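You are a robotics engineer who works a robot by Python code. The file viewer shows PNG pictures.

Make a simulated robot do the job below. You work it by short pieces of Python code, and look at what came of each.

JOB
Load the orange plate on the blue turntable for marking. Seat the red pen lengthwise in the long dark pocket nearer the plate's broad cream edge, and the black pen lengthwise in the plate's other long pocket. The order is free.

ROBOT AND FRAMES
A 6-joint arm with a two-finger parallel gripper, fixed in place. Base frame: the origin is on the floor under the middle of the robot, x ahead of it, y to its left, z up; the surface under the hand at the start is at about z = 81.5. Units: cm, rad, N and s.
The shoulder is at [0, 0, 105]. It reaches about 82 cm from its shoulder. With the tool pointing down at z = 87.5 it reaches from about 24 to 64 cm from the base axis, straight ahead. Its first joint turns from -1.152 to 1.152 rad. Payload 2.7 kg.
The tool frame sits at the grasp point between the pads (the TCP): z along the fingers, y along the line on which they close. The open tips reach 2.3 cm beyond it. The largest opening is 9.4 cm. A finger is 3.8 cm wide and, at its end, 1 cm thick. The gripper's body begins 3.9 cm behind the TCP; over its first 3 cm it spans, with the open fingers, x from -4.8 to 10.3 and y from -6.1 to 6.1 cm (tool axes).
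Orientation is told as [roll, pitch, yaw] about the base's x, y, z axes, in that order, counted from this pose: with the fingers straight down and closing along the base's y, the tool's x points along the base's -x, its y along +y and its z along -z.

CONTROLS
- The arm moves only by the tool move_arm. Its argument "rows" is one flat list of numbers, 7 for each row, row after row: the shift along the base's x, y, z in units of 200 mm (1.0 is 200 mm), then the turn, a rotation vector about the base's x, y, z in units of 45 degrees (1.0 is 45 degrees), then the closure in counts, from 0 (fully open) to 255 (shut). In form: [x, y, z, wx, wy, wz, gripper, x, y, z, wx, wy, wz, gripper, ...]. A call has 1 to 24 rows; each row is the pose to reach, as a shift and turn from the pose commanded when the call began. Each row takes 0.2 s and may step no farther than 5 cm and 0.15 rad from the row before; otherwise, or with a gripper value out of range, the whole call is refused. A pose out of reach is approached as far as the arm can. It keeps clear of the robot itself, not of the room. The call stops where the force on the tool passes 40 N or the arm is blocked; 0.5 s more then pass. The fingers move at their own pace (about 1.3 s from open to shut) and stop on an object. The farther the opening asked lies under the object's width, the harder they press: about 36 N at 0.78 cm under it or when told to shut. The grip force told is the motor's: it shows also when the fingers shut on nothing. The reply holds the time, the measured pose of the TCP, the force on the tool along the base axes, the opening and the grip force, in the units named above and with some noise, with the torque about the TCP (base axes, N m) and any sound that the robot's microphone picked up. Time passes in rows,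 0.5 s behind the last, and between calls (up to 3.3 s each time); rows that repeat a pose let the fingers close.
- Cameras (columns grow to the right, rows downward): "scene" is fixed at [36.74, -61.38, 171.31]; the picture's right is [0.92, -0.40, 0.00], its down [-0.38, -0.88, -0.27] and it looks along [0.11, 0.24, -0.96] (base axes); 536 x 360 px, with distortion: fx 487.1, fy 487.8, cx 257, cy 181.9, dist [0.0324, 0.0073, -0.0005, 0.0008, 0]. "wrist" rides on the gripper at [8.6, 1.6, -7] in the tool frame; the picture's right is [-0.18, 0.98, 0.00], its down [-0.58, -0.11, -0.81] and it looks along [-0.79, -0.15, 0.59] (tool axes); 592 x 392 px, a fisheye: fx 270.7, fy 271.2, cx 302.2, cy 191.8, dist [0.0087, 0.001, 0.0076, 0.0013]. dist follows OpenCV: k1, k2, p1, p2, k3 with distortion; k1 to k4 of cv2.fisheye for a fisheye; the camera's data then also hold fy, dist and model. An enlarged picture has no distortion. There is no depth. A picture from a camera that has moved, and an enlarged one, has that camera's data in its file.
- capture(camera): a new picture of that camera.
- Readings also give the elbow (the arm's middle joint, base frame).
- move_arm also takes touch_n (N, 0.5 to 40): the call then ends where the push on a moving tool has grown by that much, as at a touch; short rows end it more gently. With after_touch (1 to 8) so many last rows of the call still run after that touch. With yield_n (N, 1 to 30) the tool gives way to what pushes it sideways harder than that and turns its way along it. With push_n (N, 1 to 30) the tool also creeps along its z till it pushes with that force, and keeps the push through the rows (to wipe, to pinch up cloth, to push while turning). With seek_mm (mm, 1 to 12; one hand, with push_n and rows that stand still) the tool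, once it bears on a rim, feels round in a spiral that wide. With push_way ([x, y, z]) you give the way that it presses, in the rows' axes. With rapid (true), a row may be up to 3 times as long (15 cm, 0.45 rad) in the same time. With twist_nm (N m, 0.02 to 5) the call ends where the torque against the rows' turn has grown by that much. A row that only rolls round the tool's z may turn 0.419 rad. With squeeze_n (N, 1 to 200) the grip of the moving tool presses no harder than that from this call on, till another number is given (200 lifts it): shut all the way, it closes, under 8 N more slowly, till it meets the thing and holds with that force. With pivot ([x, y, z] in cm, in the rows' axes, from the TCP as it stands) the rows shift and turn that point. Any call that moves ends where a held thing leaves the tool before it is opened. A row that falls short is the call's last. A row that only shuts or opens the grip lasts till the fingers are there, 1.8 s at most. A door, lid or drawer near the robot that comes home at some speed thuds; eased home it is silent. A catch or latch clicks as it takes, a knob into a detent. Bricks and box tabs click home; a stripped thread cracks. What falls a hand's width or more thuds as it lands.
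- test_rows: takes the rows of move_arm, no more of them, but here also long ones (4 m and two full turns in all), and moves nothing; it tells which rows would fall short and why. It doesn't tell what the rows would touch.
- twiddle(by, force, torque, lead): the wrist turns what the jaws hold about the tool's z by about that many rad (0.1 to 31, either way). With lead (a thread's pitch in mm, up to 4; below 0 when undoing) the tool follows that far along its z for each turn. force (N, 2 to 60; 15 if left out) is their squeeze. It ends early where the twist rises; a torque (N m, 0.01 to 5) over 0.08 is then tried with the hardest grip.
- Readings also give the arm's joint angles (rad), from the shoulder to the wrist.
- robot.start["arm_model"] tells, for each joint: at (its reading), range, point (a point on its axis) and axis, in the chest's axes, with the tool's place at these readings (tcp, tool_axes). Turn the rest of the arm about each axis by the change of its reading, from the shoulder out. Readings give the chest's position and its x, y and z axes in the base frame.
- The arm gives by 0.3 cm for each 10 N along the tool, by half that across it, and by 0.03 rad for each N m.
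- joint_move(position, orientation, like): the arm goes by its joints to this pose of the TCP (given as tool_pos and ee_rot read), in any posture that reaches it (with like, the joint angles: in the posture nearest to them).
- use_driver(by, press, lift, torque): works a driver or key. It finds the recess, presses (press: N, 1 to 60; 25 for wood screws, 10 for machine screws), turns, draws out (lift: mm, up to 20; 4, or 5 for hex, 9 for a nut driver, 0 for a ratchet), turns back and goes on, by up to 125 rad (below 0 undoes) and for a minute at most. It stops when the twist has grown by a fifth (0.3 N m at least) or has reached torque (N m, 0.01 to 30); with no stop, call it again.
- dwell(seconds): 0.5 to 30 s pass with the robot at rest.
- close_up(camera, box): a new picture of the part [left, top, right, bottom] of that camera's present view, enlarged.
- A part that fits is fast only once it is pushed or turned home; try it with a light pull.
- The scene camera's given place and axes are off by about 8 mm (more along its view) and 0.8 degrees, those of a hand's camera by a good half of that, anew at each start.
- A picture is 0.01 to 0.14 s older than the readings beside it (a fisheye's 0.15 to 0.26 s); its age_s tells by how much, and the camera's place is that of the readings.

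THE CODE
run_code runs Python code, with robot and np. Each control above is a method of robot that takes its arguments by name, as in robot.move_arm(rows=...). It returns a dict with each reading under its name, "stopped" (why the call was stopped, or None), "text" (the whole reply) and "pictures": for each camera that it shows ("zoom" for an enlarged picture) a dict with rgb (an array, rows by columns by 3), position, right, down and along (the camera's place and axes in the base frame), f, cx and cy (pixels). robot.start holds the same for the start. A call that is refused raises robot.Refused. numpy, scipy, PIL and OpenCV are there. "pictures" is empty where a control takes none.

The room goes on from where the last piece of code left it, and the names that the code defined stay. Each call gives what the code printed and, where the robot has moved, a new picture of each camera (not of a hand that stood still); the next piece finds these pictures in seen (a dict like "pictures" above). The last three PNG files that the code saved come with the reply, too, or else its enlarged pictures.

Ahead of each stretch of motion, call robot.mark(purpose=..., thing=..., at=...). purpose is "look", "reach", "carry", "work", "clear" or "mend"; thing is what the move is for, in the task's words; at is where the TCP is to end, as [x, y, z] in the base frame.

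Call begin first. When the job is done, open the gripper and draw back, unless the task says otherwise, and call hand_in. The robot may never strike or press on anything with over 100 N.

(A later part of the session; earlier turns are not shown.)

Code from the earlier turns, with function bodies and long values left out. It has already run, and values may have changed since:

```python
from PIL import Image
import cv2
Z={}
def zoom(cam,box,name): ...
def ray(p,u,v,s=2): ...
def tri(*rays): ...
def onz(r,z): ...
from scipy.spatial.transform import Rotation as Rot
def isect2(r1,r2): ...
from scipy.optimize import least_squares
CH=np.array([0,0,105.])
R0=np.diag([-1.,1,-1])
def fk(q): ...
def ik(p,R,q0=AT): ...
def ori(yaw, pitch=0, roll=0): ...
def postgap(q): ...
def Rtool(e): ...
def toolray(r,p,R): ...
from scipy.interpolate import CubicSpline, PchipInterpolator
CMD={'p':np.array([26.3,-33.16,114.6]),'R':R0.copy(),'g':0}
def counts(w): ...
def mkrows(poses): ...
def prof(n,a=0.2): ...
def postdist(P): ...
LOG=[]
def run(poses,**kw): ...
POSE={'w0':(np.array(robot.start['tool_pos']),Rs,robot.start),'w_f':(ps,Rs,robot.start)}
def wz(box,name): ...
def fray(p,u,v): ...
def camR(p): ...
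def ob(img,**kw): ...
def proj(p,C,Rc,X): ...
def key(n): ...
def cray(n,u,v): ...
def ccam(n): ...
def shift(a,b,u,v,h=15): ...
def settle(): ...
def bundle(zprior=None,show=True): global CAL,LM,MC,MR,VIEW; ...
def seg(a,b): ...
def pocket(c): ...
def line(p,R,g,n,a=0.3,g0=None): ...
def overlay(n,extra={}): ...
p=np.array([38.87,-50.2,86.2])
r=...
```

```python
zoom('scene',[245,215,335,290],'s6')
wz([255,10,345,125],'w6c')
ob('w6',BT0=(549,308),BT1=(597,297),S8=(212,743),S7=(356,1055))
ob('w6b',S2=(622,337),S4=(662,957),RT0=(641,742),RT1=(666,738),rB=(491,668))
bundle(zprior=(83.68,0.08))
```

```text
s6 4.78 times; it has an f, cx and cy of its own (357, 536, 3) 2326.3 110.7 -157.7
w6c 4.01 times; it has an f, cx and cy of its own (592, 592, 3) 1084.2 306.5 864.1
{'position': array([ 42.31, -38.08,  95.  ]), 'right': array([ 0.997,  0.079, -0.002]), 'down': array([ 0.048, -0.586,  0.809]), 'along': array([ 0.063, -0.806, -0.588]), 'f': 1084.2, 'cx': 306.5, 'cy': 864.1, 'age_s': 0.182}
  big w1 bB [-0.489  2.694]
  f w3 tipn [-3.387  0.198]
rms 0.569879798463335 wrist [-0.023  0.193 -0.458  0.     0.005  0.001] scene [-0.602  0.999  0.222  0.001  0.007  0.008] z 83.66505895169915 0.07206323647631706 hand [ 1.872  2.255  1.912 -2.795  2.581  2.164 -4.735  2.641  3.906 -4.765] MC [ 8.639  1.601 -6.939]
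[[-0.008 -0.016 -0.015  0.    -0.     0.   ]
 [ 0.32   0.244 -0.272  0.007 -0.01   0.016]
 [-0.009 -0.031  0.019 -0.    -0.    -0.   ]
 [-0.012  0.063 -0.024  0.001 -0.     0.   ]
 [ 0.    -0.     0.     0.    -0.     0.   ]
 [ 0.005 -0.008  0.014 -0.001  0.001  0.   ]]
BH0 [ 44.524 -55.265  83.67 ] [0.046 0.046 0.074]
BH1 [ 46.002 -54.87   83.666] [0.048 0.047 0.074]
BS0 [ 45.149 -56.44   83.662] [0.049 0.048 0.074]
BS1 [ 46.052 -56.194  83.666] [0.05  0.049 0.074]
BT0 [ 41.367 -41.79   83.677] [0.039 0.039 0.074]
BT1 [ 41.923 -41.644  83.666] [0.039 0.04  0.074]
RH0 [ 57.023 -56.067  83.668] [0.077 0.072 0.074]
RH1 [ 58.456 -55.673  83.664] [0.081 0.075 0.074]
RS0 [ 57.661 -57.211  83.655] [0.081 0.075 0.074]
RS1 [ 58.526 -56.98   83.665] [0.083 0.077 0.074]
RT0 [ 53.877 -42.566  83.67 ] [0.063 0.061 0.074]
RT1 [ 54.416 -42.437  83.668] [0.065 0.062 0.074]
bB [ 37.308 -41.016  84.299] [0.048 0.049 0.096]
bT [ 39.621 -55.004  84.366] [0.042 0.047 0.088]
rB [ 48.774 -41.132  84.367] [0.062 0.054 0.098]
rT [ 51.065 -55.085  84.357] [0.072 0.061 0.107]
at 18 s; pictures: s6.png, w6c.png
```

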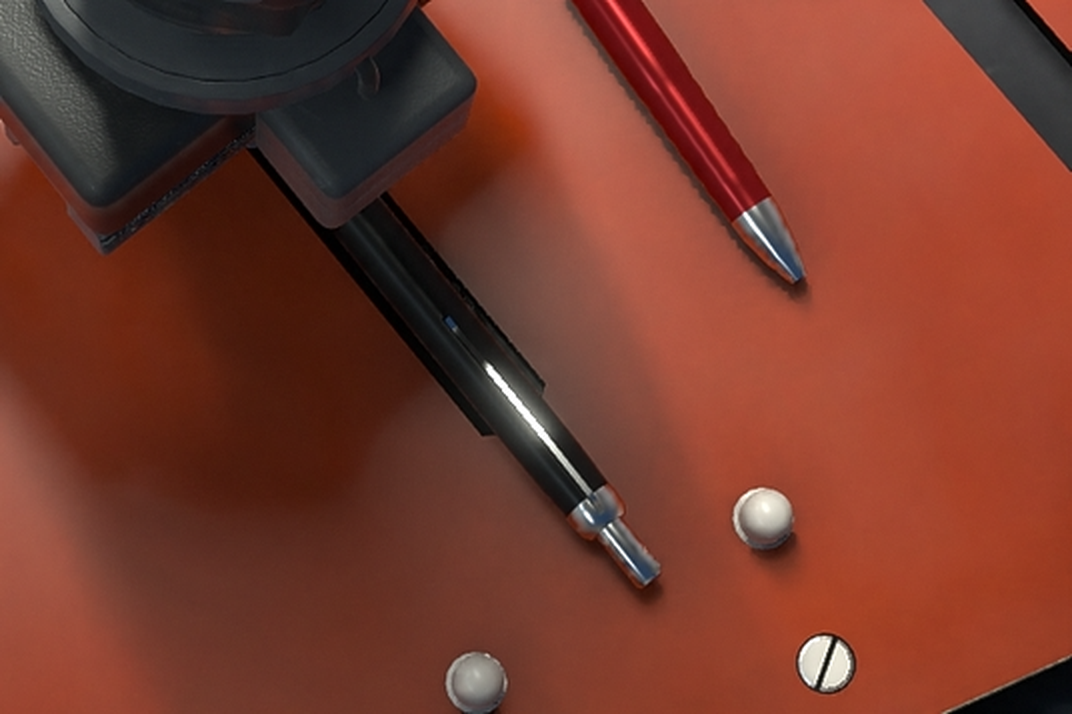

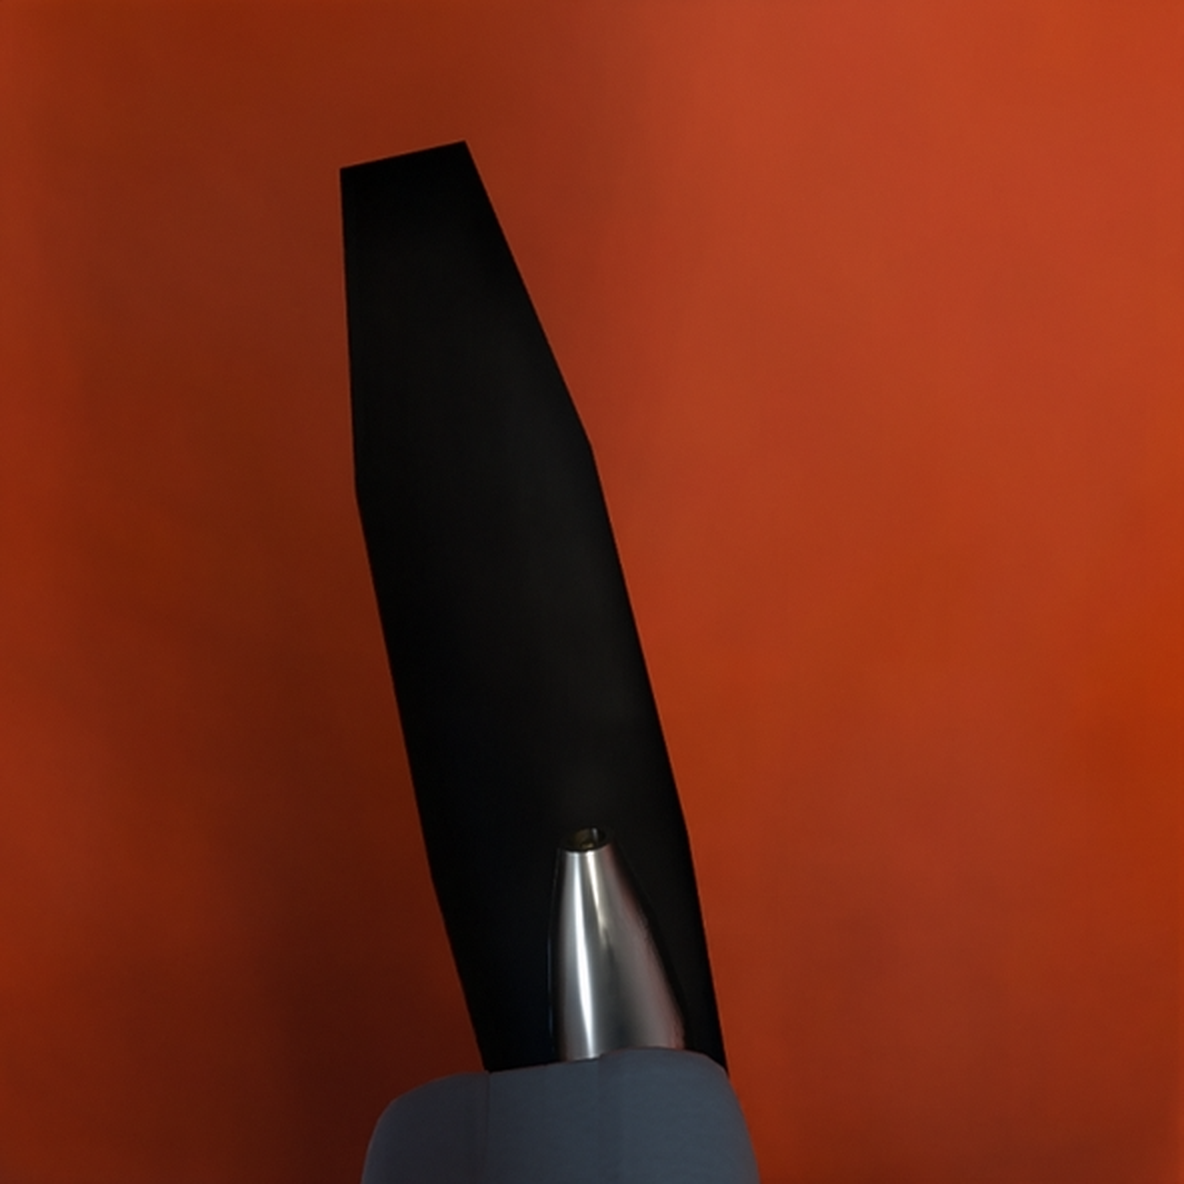

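```python
ZP=CAL[12]
def frame(c):
    m,a,L=pocket(c);a=np.radians(a);return m,np.array([np.cos(a),np.sin(a),0]),np.array([-np.sin(a),np.cos(a),0])
mB,aB,nB=frame('B');mR,aR,nR=frame('R');print(pocket('B'),pocket('R'))
def loc(X,c='B'):
    m,a,n=frame(c);return np.array([(X-m)@a,(X-m)@n,X[2]-ZP])
for dz in(-0.1,0,0.15): print('tip',loc(onz(cray('w6c',585,839),ZP+dz)))
print('button',loc(onz(cray('s6',651,578),ZP+0.75)))
for uv in [(341,168),(465,141),(356,492),(593,447),(433,880),(689,833)]: print(loc(onz(cray('w6c',*uv),ZP)))
def tcp_for(pt,R,tp): return np.array(pt)-R@np.array(tp)
for pit,s in [(-3,0.7),(-4,0.5),(-5,0.2),(-6,0)]:
    R=ori(-74.84,pit);p=tcp_for(mB+aB*s,R,[0,0,2.3]);p[2]+=ZP+0.1-(p+R@np.array([1.9,0,2.3]))[2]
    W=p-17.2*R[:,2]
    print(pit,s,p,np.linalg.norm(W-CH),robot.test_rows(rows=mkrows([(p,R,190)]))['text'])
```

```text
(array([ 43.623, -49.017,  83.668]), np.float64(105.15825819498936), np.float64(15.12676746314451)) (array([ 56.12 , -49.798,  83.665]), np.float64(105.13358676088363), np.float64(15.118094330221346))
tip [ 3.972 -0.165 -0.1  ]
tip [ 4.032 -0.177  0.   ]
tip [ 4.123 -0.196  0.15 ]
button [-10.229   0.121   0.75 ]
[7.554 0.29  0.   ]
[ 7.553 -0.299  0.   ]
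[6.16  0.614 0.   ]
[ 6.152 -0.63   0.   ]
[3.935 0.769 0.   ]
[ 3.959 -0.786  0.   ]
rows 1 max step 2.5 0.049
-3 0.7 [ 43.408 -48.225  86.161] 64.10375463512804 every row is in reach
rows 1 max step 2.58 0.067
-4 0.5 [ 43.45  -48.38   86.192] 63.97924842878515 every row is in reach
rows 1 max step 2.73 0.084
-5 0.2 [ 43.518 -48.631  86.222] 63.94416939814248 every row is in reach
rows 1 max step 2.82 0.102
-6 0 [ 43.56  -48.785  86.251] 63.820881163019735 every row is in reach
at 18 s; pictures: scene, wrist
```

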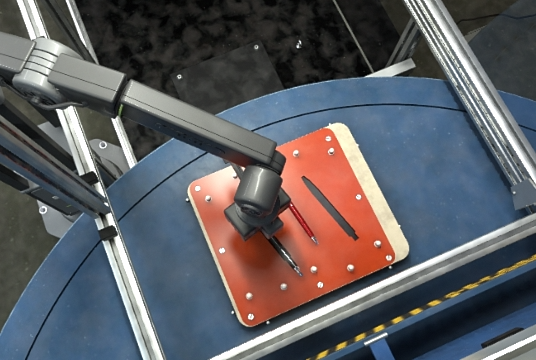

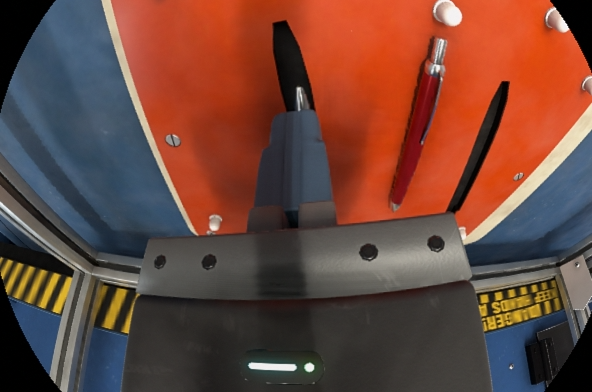

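```python
ZT=83.72  # plate top as felt
R=ori(-74.84,-4.5);p=tcp_for(mB+aB*0.3-nB*0.08,R,[0,0,2.3]);p[2]+=ZT+0.05-(p+R@np.array([1.9,0,2.3]))[2]
robot.mark(purpose='mend',thing='black pen',at=[float(x) for x in p])
g=counts(2.4)
r=run([(CMD['p'],CMD['R'],g)]+line(p,R,g,7,0.45),touch_n=4)
wz([220,0,400,240],'w7');overlay('w7')
```

```text
rows 8 max step 0.69 0.02
time_s: 21.7
tool_pos: [43.65, -48.66, 86.33]
ee_rot: [0.001, -0.076, -1.308]
contact_force: [-0.3, -1.3, -0.1]
ft_torque: [-0.01, 0.04, -0.05]
gripper_width: 2.37
finger_force: 0.5
joint angles: [0.756, 1.4, 0.0, 0.398, -0.04, 1.278, 0.56]
elbow: [23.28, -22.07, 107.8]
joints allow a turn about the tool's z of: [2.443, -3.491]
chest position: [0.1, -0.01, 105.02]
chest axes: [[1.0, 0.0, 0.0], [0.0, 1.0, 0.0], [0.0, 0.0, 1.0]]
stopped in row 8: the force on the tool changed by as much as was asked; the commanded pose now lies on the row's line, as far along as the tool got
cmd [ 43.65 -48.66  86.33] err [0. 0. 0.] [0. 0. 0.]
w7 2.02 times; it has an f, cx and cy of its own (592, 592, 3) 546.8 274.2 489.2
{'position': array([ 42.67, -39.51,  92.46]), 'right': array([0.997, 0.079, 0.017]), 'down': array([ 0.028, -0.529,  0.848]), 'along': array([ 0.076, -0.845, -0.53 ]), 'f': 546.8, 'cx': 274.2, 'cy': 489.2, 'age_s': 0.184}
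BH0 572 1023; BH1 662 1013; BS0 600 1056; BS1 652 1050; S6 722 1170; S7 105 1161; bT 271 1045; rT 957 1062;
at 22 s; pictures: scene, wrist, w7.png
```

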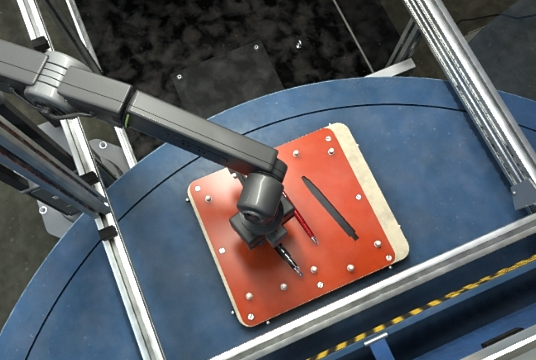

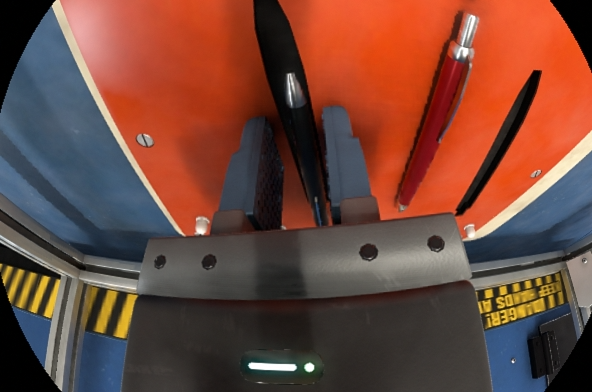

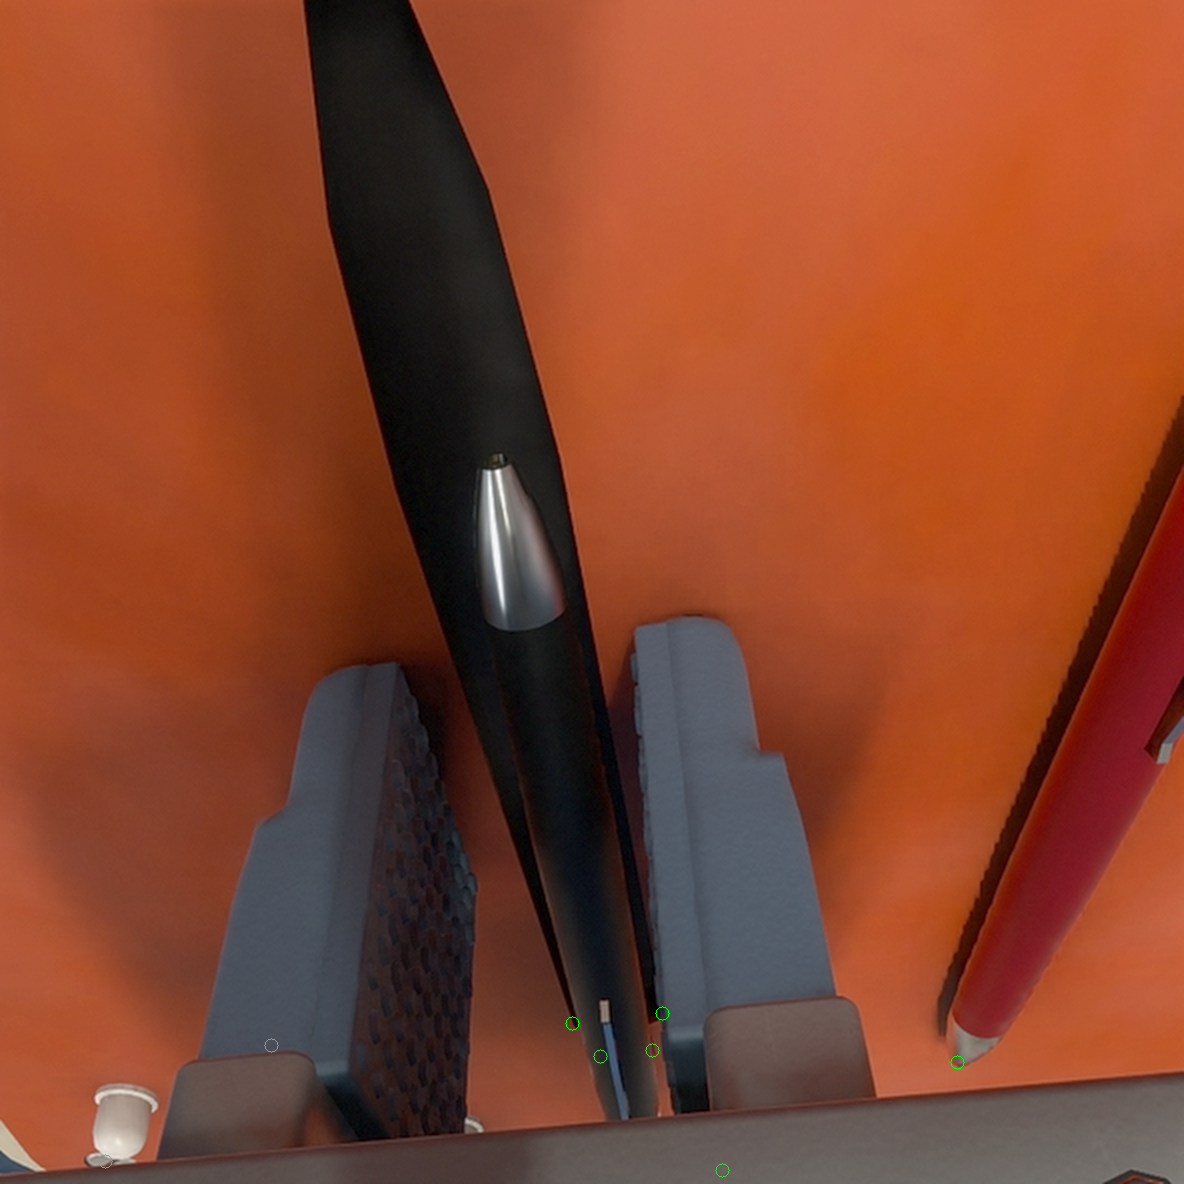

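```python
def addlm():
    for c in 'BR':
        m,a,n=frame(c)
        for k,(s,w) in {'U':(6.156,.622),'V':(3.947,.777)}.items():
            LM[c+k+'0']=m+a*s+n*w;LM[c+k+'1']=m+a*s-n*w
addlm()
TC=MC+MR@CAL[:3];TR=MR@Rot.from_rotvec(CAL[3:6]).as_matrix()
def pnp(n,more={},**obs):
    Rc0=camR(Z[n]);allo=[(n,k,uv) for k,uv in obs.items()]+[(i,k,uv) for i,o in more.items() for k,uv in o.items()]
    def f(x):
        c=CAL[:6]+x;C=Z[n]['position']+Rc0@c[:3];Rc=Rc0@Rot.from_rotvec(c[3:]).as_matrix()
        return np.r_[np.ravel([proj(Z[i],C,Rc,LM[k])-uv for i,k,uv in allo])/2,x/[.1,.1,.1,.003,.003,.003]]
    s=least_squares(f,np.zeros(6),x_scale='jac',loss='soft_l1');VIEW[key(n)]=s.x
    C,Rc=ccam(n);R=Rc@TR.T;p=C-R@TC
    print('res',np.round(s.fun[:-6]*2,1),'corr',s.x);print('tool',p,'read',POSE[n][0],'rpy',Rot.from_matrix(R@R0).as_euler('xyz',degrees=True))
    return p,R
pt,Rt=pnp('w7',BU0=(328,218),BU1=(489,189),BV0=(399,495),BV1=(561,462),BH0=(574,1024),S7=(108,1161),rT=(959,1062))
for tp in [(1.87,0,2.27),(-1.87,0,2.27)]: print(loc(pt+Rt@np.array(tp)))
X,e=tri(cray('w7',497,461),cray('w6c',585,839));print('tip',loc(X),e)
print(Rot.from_matrix(R@R0).as_euler('xyz',degrees=True),p, LOG[-1]['ee_rot'])
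```

```text
res [-0.   6.4  0.6 -0.2 -3.4 -4.9  0.6 -2.1  0.6  0.3  0.6  0.7 -0.5  1.4] corr [-0.057 -0.054 -0.06  -0.001  0.    -0.   ]
tool [ 43.467 -48.687  86.2  ] read [ 43.65 -48.66  86.33] rpy [  0.159  -4.489 -74.888]
[2.046 0.056 0.125]
[-1.683  0.059  0.418]
tip [ 3.455 -0.062 -0.948] [0.0, 0.0]
[  0.    -4.5  -74.84] [ 43.574 -48.533  86.212] [0.001, -0.076, -1.308]
at 22 s; pictures: none, as the robot has not moved
```

```python
CMD['p']=p+[0,0,0.02];CMD['R']=R
robot.mark(purpose='mend',thing='black pen',at=[float(x) for x in p+aB*3.1])
p1=CMD['p']+[0,0,0.03]-nB*0.05
r=run([(p1,R,CMD['g']),(p1,R,255)],squeeze_n=5)
wz([220,0,400,240],'w8')
```

```text
rows 2 max step 0.06 0
time_s: 23.5
tool_pos: [43.39, -48.72, 86.41]
ee_rot: [0.003, -0.085, -1.307]
contact_force: [-1.4, 0.2, 6.1]
ft_torque: [-0.09, 0.02, -0.03]
gripper_width: 0.02
finger_force: 6.2
joint angles: [0.756, 1.381, 0.0, 0.429, -0.044, 1.258, 0.564]
elbow: [23.03, -21.84, 108.54]
joints allow a turn about the tool's z of: [2.443, -3.491]
chest position: [0.09, -0.0, 105.02]
chest axes: [[1.0, 0.0, 0.0001], [0.0, 1.0, -0.0001], [-0.0001, 0.0001, 1.0]]
cmd [ 43.623 -48.519  86.262] err [-0.233 -0.201  0.148] [-0.313 -0.262 -0.032]
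w8 2.02 times; it has an f, cx and cy of its own (592, 592, 3) 546.8 274.2 489.2
{'position': array([ 42.69, -39.49,  92.59]), 'right': array([0.997, 0.08 , 0.019]), 'down': array([ 0.025, -0.523,  0.852]), 'along': array([ 0.078, -0.849, -0.523]), 'f': 546.8, 'cx': 274.2, 'cy': 489.2, 'age_s': 0.186}
at 24 s; pictures: scene, wrist, w8.png
```

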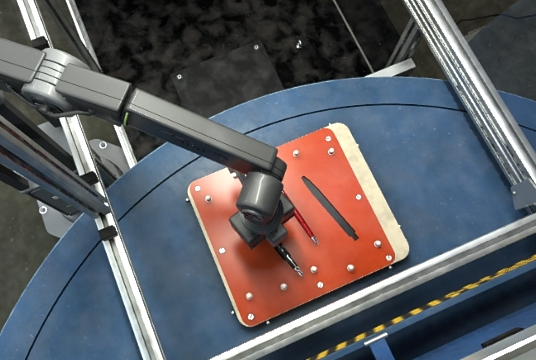

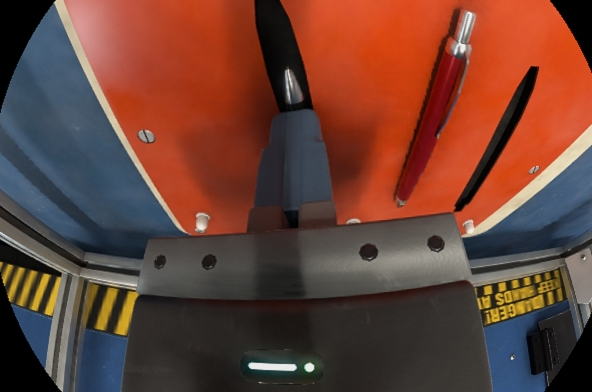

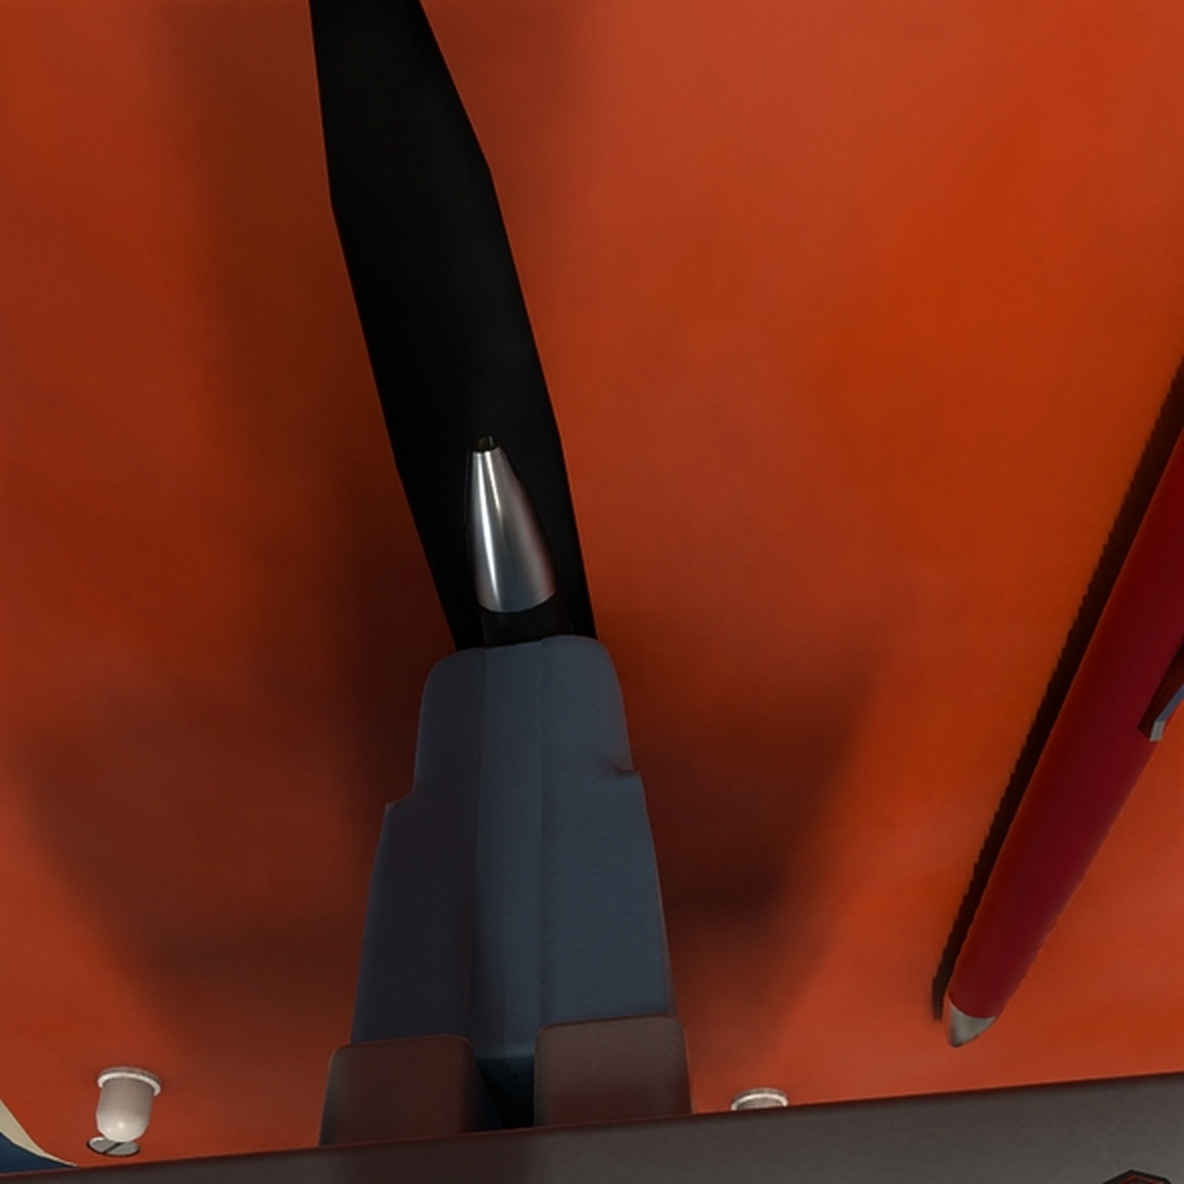

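```python
robot.mark(purpose='mend',thing='black pen',at=[float(x) for x in p+aB*3.1+[0,0,0.2]])
p2=CMD['p']+[0,0,0.15]
poses=[(p2,R,255)]+[(p2+aB*1.4*s,R,255) for s in prof(7)]
r=run(poses)
wz([220,0,400,240],'w9')
zoom('scene',[245,215,335,290],'s9')
```

```text
rows 8 max step 0.25 0
time_s: 25.5
tool_pos: [43.2, -47.16, 86.48]
ee_rot: [0.003, -0.081, -1.306]
contact_force: [-0.4, -0.1, 2.2]
ft_torque: [-0.03, 0.02, -0.03]
gripper_width: 0.02
finger_force: 5.7
joint angles: [0.744, 1.271, 0.0, 0.653, -0.045, 1.147, 0.581]
elbow: [23.08, -21.24, 111.99]
joints allow a turn about the tool's z of: [2.443, -3.491]
chest position: [0.1, -0.01, 105.02]
chest axes: [[1.0, 0.0, 0.0], [0.0, 1.0, 0.0], [0.0, 0.0, 1.0]]
cmd [ 43.256 -47.168  86.412] err [-0.056  0.008  0.068] [-0.091 -0.202  0.025]
w9 2.02 times; it has an f, cx and cy of its own (592, 592, 3) 546.8 274.2 489.2
{'position': array([ 42.35, -38.  ,  92.59]), 'right': array([0.997, 0.08 , 0.019]), 'down': array([ 0.026, -0.525,  0.851]), 'along': array([ 0.078, -0.848, -0.525]), 'f': 546.8, 'cx': 274.2, 'cy': 489.2, 'age_s': 0.181}
s9 4.78 times; it has an f, cx and cy of its own (357, 536, 3) 2326.3 110.7 -157.7
at 26 s; pictures: scene, wrist, w9.png, s9.png
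```

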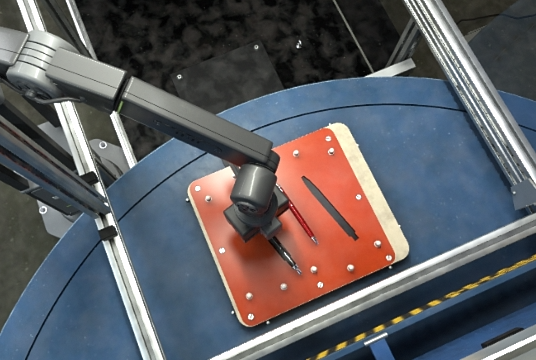

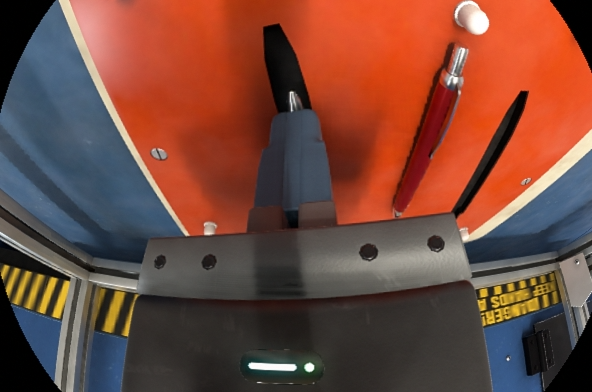

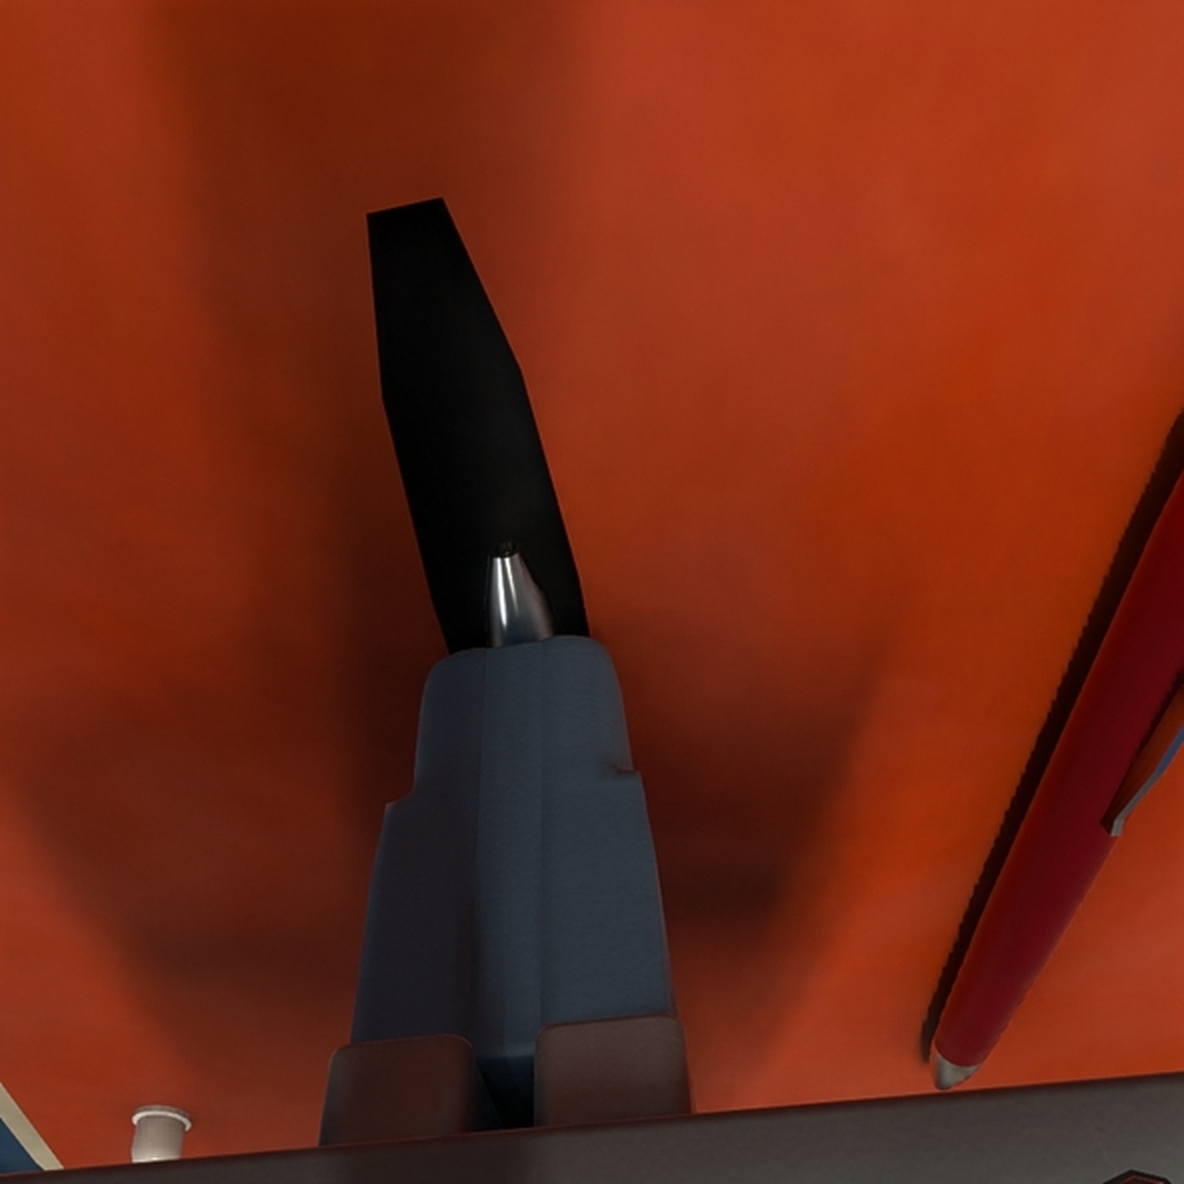

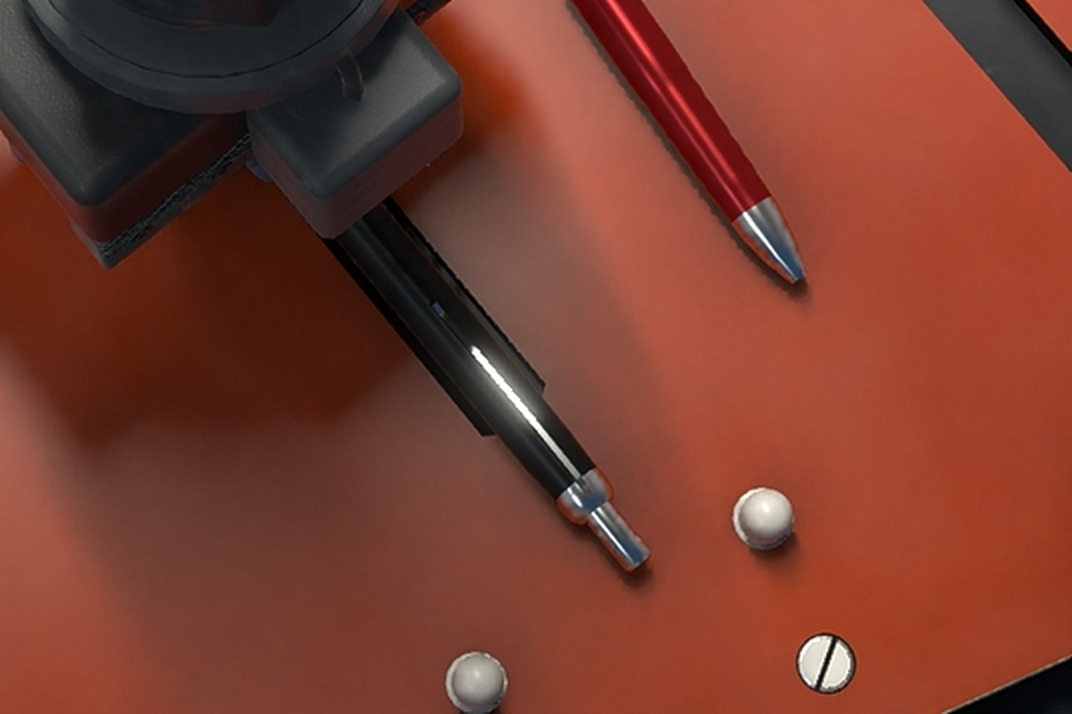

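```python
pb=p.copy()-nB*0.05   # the first place, tips on the plate
g=counts(0.9)
robot.mark(purpose='mend',thing='black pen',at=[float(x) for x in pb+[0,0,0.15]])
c=CMD['p']
poses=[(c+[0,0,0.4],R,counts(1.5)),(c+[0,0,0.55]-aB*0.4,R,counts(1.5)),(c+[0,0,0.55]-aB*1.0,R,counts(1.5)),(pb+[0,0,0.6],R,counts(1.5)),(pb+[0,0,0.35],R,counts(1.5)),(pb+[0,0,0.18],R,counts(1.5)),(pb+[0,0,0.08],R,counts(1.5)),(pb+[0,0,0.08],R,g)]
r=run(poses,squeeze_n=6)
wz([220,0,400,240],'w10')
```

```text
rows 8 max step 0.6 0
time_s: 27.8
tool_pos: [43.49, -48.59, 86.26]
ee_rot: [0.002, -0.082, -1.307]
contact_force: [0.0, 0.2, -0.7]
ft_torque: [-0.01, 0.04, 0.0]
gripper_width: 1.09
finger_force: 0.0
joint angles: [0.756, 1.379, 0.0, 0.44, -0.042, 1.251, 0.564]
elbow: [23.43, -22.04, 108.44]
joints allow a turn about the tool's z of: [2.443, -3.491]
chest position: [0.1, -0.01, 105.02]
chest axes: [[1.0, 0.0, 0.0], [0.0, 1.0, 0.0], [0.0, 0.0, 1.0]]
cmd [ 43.623 -48.519  86.292] err [-0.133 -0.071 -0.032] [-0.162 -0.162 -0.036]
w10 2.02 times; it has an f, cx and cy of its own (592, 592, 3) 546.8 274.2 489.2
{'position': array([ 42.64, -39.37,  92.4 ]), 'right': array([0.996, 0.082, 0.018]), 'down': array([ 0.028, -0.525,  0.851]), 'along': array([ 0.08 , -0.847, -0.525]), 'f': 546.8, 'cx': 274.2, 'cy': 489.2, 'age_s': 0.176}
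at 28 s; pictures: scene, wrist, w10.png
```

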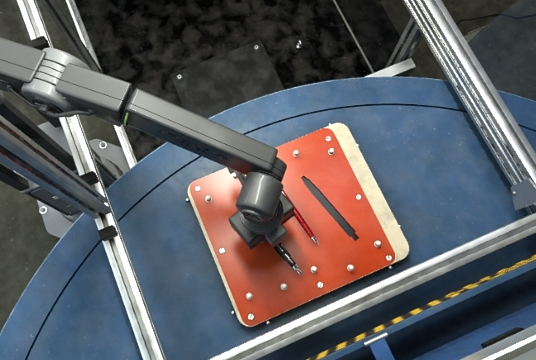

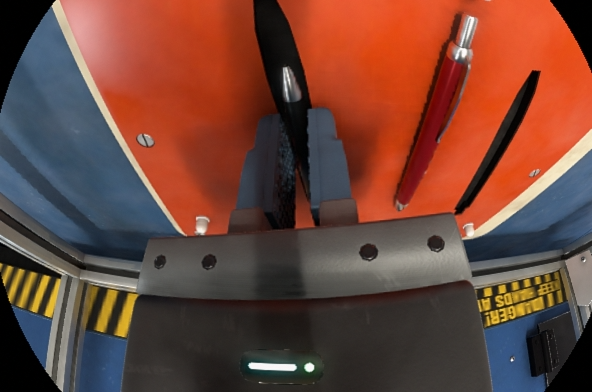

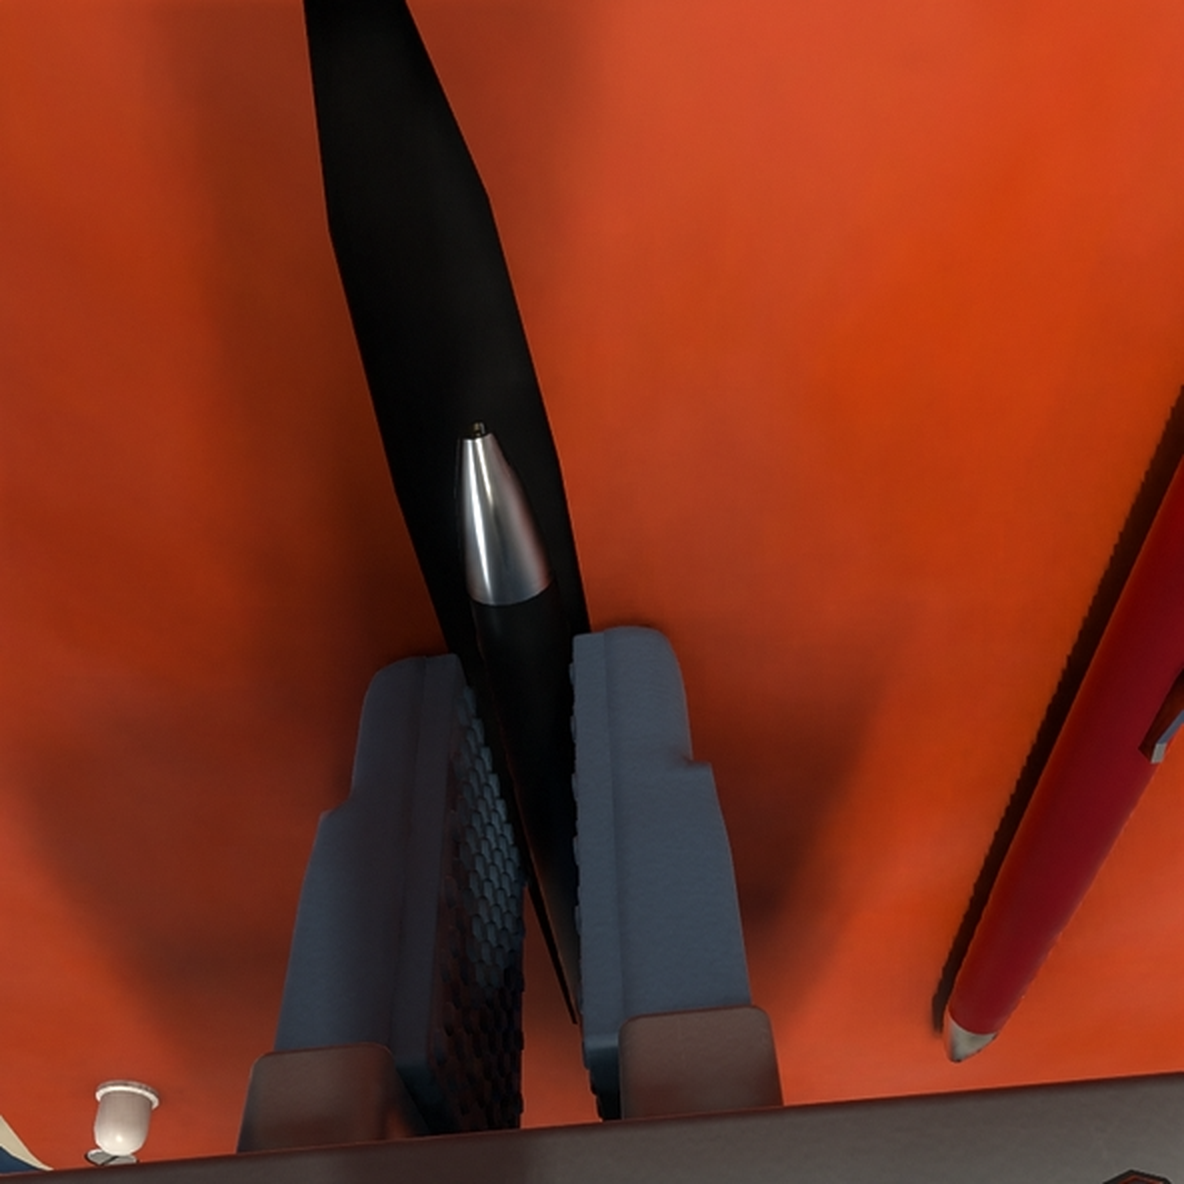

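```python
r=settle()
```

```text
{'time_s': 28.3, 'tool_pos': [43.51, -48.6, 86.29], 'ee_rot': [-0.004, -0.076, -1.305], 'contact_force': [0.1, 0.1, -0.3], 'gripper_width': 1.09, 'finger_force': 0.0}
at 28 s; pictures: scene, wrist
```

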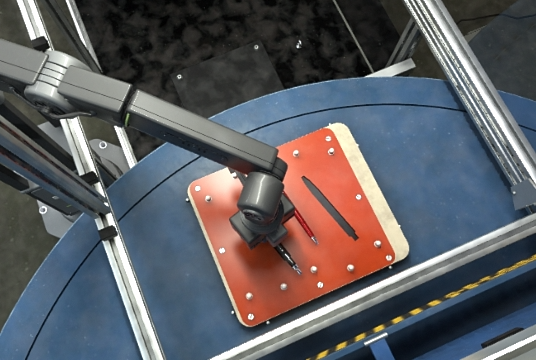

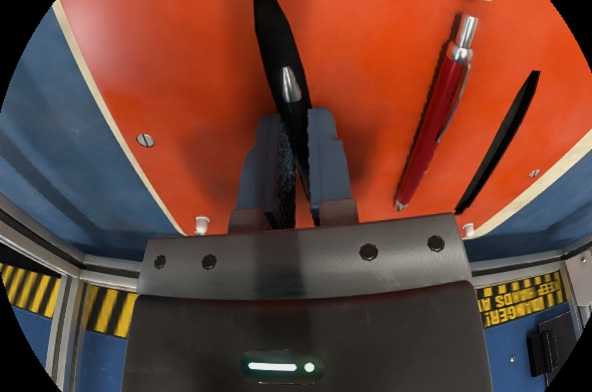

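```python
r=run([(CMD['p'],R,counts(0.6))],squeeze_n=6)
wz([220,0,400,240],'w11')
```

```text
rows 1 max step 0 0
time_s: 29.5
tool_pos: [43.6, -48.6, 86.43]
ee_rot: [0.001, -0.084, -1.305]
contact_force: [-0.6, -0.9, 4.3]
mean force: [-0.07, -0.23, 0.69]
ft_torque: [-0.04, -0.01, 0.0]
gripper_width: 0.53
finger_force: 1.0
joint angles: [0.754, 1.388, 0.0, 0.415, -0.045, 1.269, 0.564]
elbow: [23.41, -22.05, 107.86]
joints allow a turn about the tool's z of: [2.443, -3.491]
chest position: [0.1, -0.01, 105.02]
chest axes: [[1.0, 0.0, 0.0], [0.0, 1.0, 0.0], [0.0, 0.0, 1.0]]
cmd [ 43.623 -48.519  86.292] err [-0.023 -0.081  0.138] [-0.287 -0.137  0.074]
w11 2.02 times; it has an f, cx and cy of its own (592, 592, 3) 546.8 274.2 489.2
{'position': array([ 42.68, -39.43,  92.6 ]), 'right': array([0.997, 0.082, 0.015]), 'down': array([ 0.03 , -0.524,  0.851]), 'along': array([ 0.077, -0.848, -0.525]), 'f': 546.8, 'cx': 274.2, 'cy': 489.2, 'age_s': 0.181}
at 30 s; pictures: scene, wrist, w11.png
```

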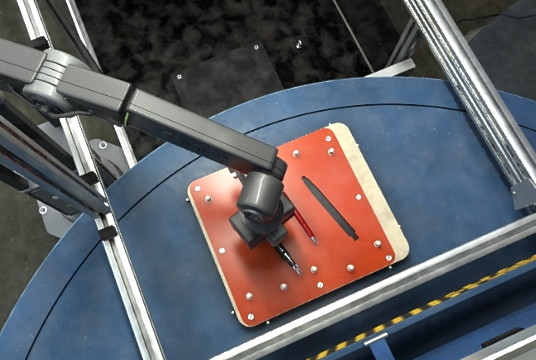

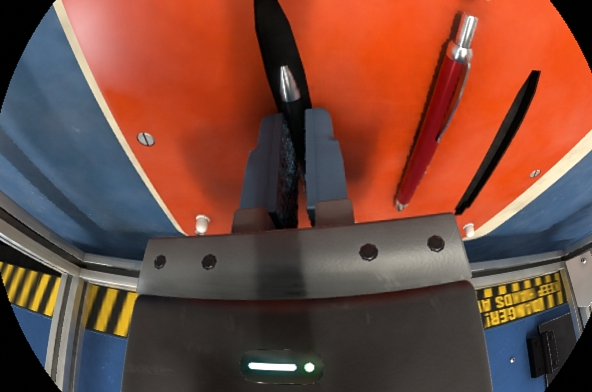

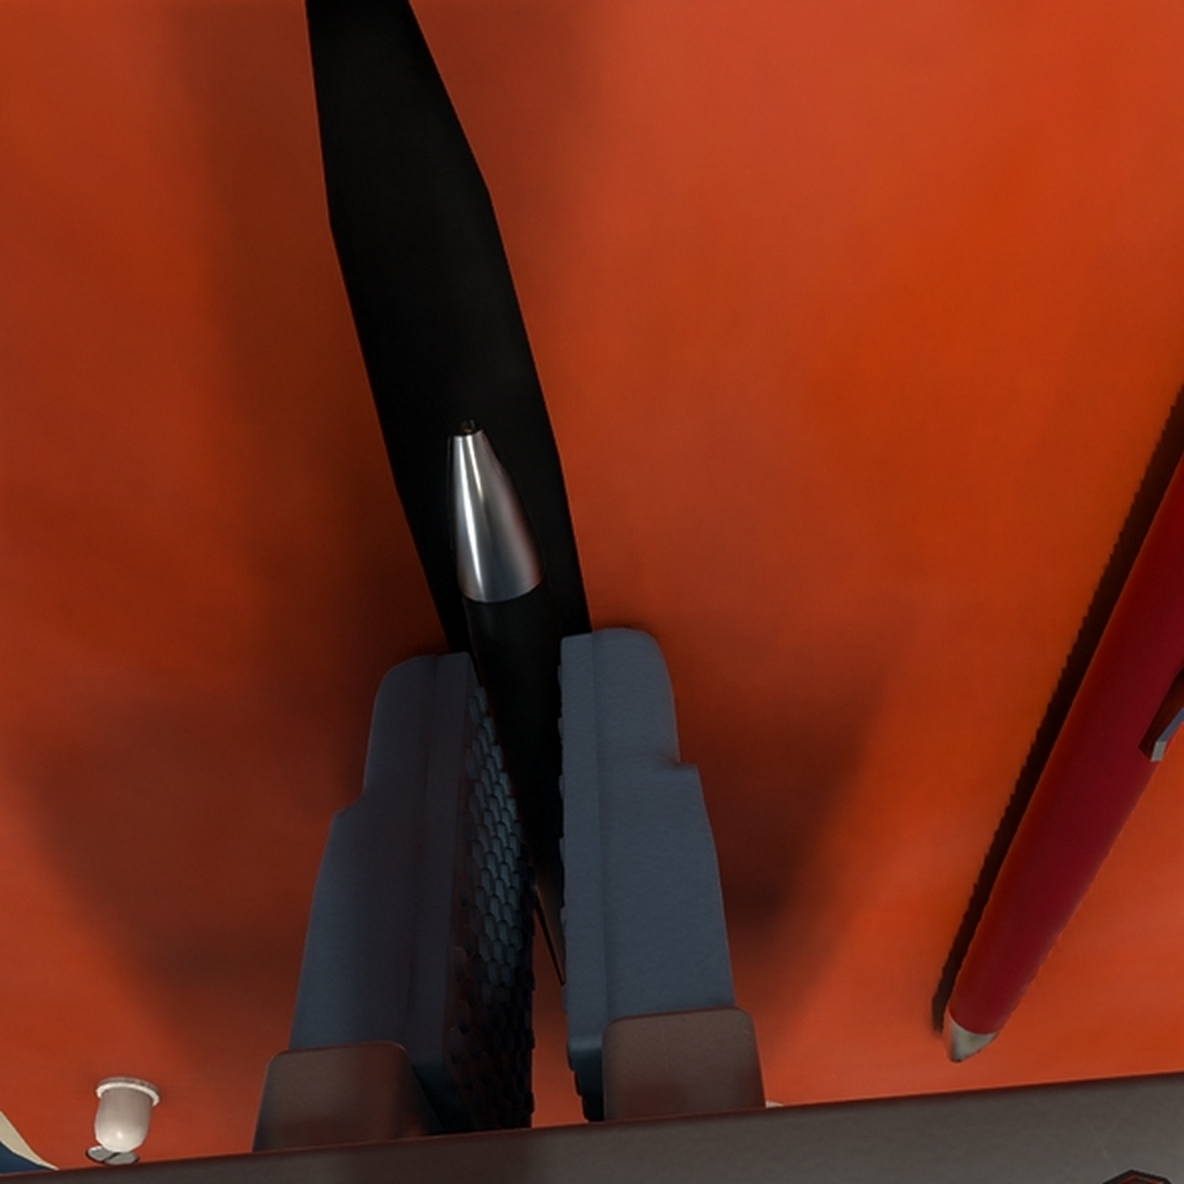

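```python
g=counts(0.92)
robot.mark(purpose='mend',thing='black pen',at=[float(x) for x in CMD['p']+aB*2.7])
r=run([(CMD['p'],R,g)],squeeze_n=6)
if 0.7<r['gripper_width']<1.0:
    c=CMD['p']
    r=run([(c+aB*1.3*s,R,g) for s in prof(6)])
wz([220,0,400,240],'w12')
zoom('scene',[245,215,335,290],'s12')
```

```text
rows 1 max step 0 0
time_s: 30.1
tool_pos: [43.54, -48.66, 86.47]
ee_rot: [0.0, -0.084, -1.307]
contact_force: [-1.0, 0.2, 1.8]
mean force: [-0.67, 0.04, 3.32]
ft_torque: [0.01, 0.01, 0.0]
gripper_width: 0.84
finger_force: 0.5
joint angles: [0.754, 1.389, 0.0, 0.417, -0.045, 1.267, 0.564]
elbow: [23.41, -22.05, 107.86]
joints allow a turn about the tool's z of: [2.443, -3.491]
chest position: [0.1, -0.01, 105.02]
chest axes: [[1.0, 0.0, 0.0], [0.0, 1.0, 0.0], [0.0, 0.0, 1.0]]
cmd [ 43.623 -48.519  86.292] err [-0.083 -0.141  0.178] [-0.302 -0.082 -0.046]
rows 6 max step 0.27 0
time_s: 31.8
tool_pos: [43.17, -47.31, 86.42]
ee_rot: [-0.001, -0.083, -1.306]
contact_force: [-0.9, 0.0, 0.8]
ft_torque: [0.0, -0.01, 0.0]
gripper_width: 0.83
finger_force: 0.1
joint angles: [0.744, 1.283, 0.0, 0.634, -0.047, 1.157, 0.581]
elbow: [23.44, -21.67, 111.47]
joints allow a turn about the tool's z of: [2.443, -3.491]
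chest position: [0.1, -0.01, 105.02]
chest axes: [[1.0, 0.0, 0.0], [0.0, 1.0, 0.0], [0.0, 0.0, 1.0]]
cmd [ 43.283 -47.265  86.292] err [-0.113 -0.045  0.128] [-0.262 -0.012  0.007]
w12 2.02 times; it has an f, cx and cy of its own (592, 592, 3) 546.8 274.2 489.2
{'position': array([ 42.33, -38.05,  92.45]), 'right': array([0.997, 0.081, 0.016]), 'down': array([ 0.029, -0.524,  0.851]), 'along': array([ 0.077, -0.848, -0.524]), 'f': 546.8, 'cx': 274.2, 'cy': 489.2, 'age_s': 0.199}
s12 4.78 times; it has an f, cx and cy of its own (357, 536, 3) 2326.3 110.7 -157.7
at 32 s; pictures: scene, wrist, w12.png, s12.png
```

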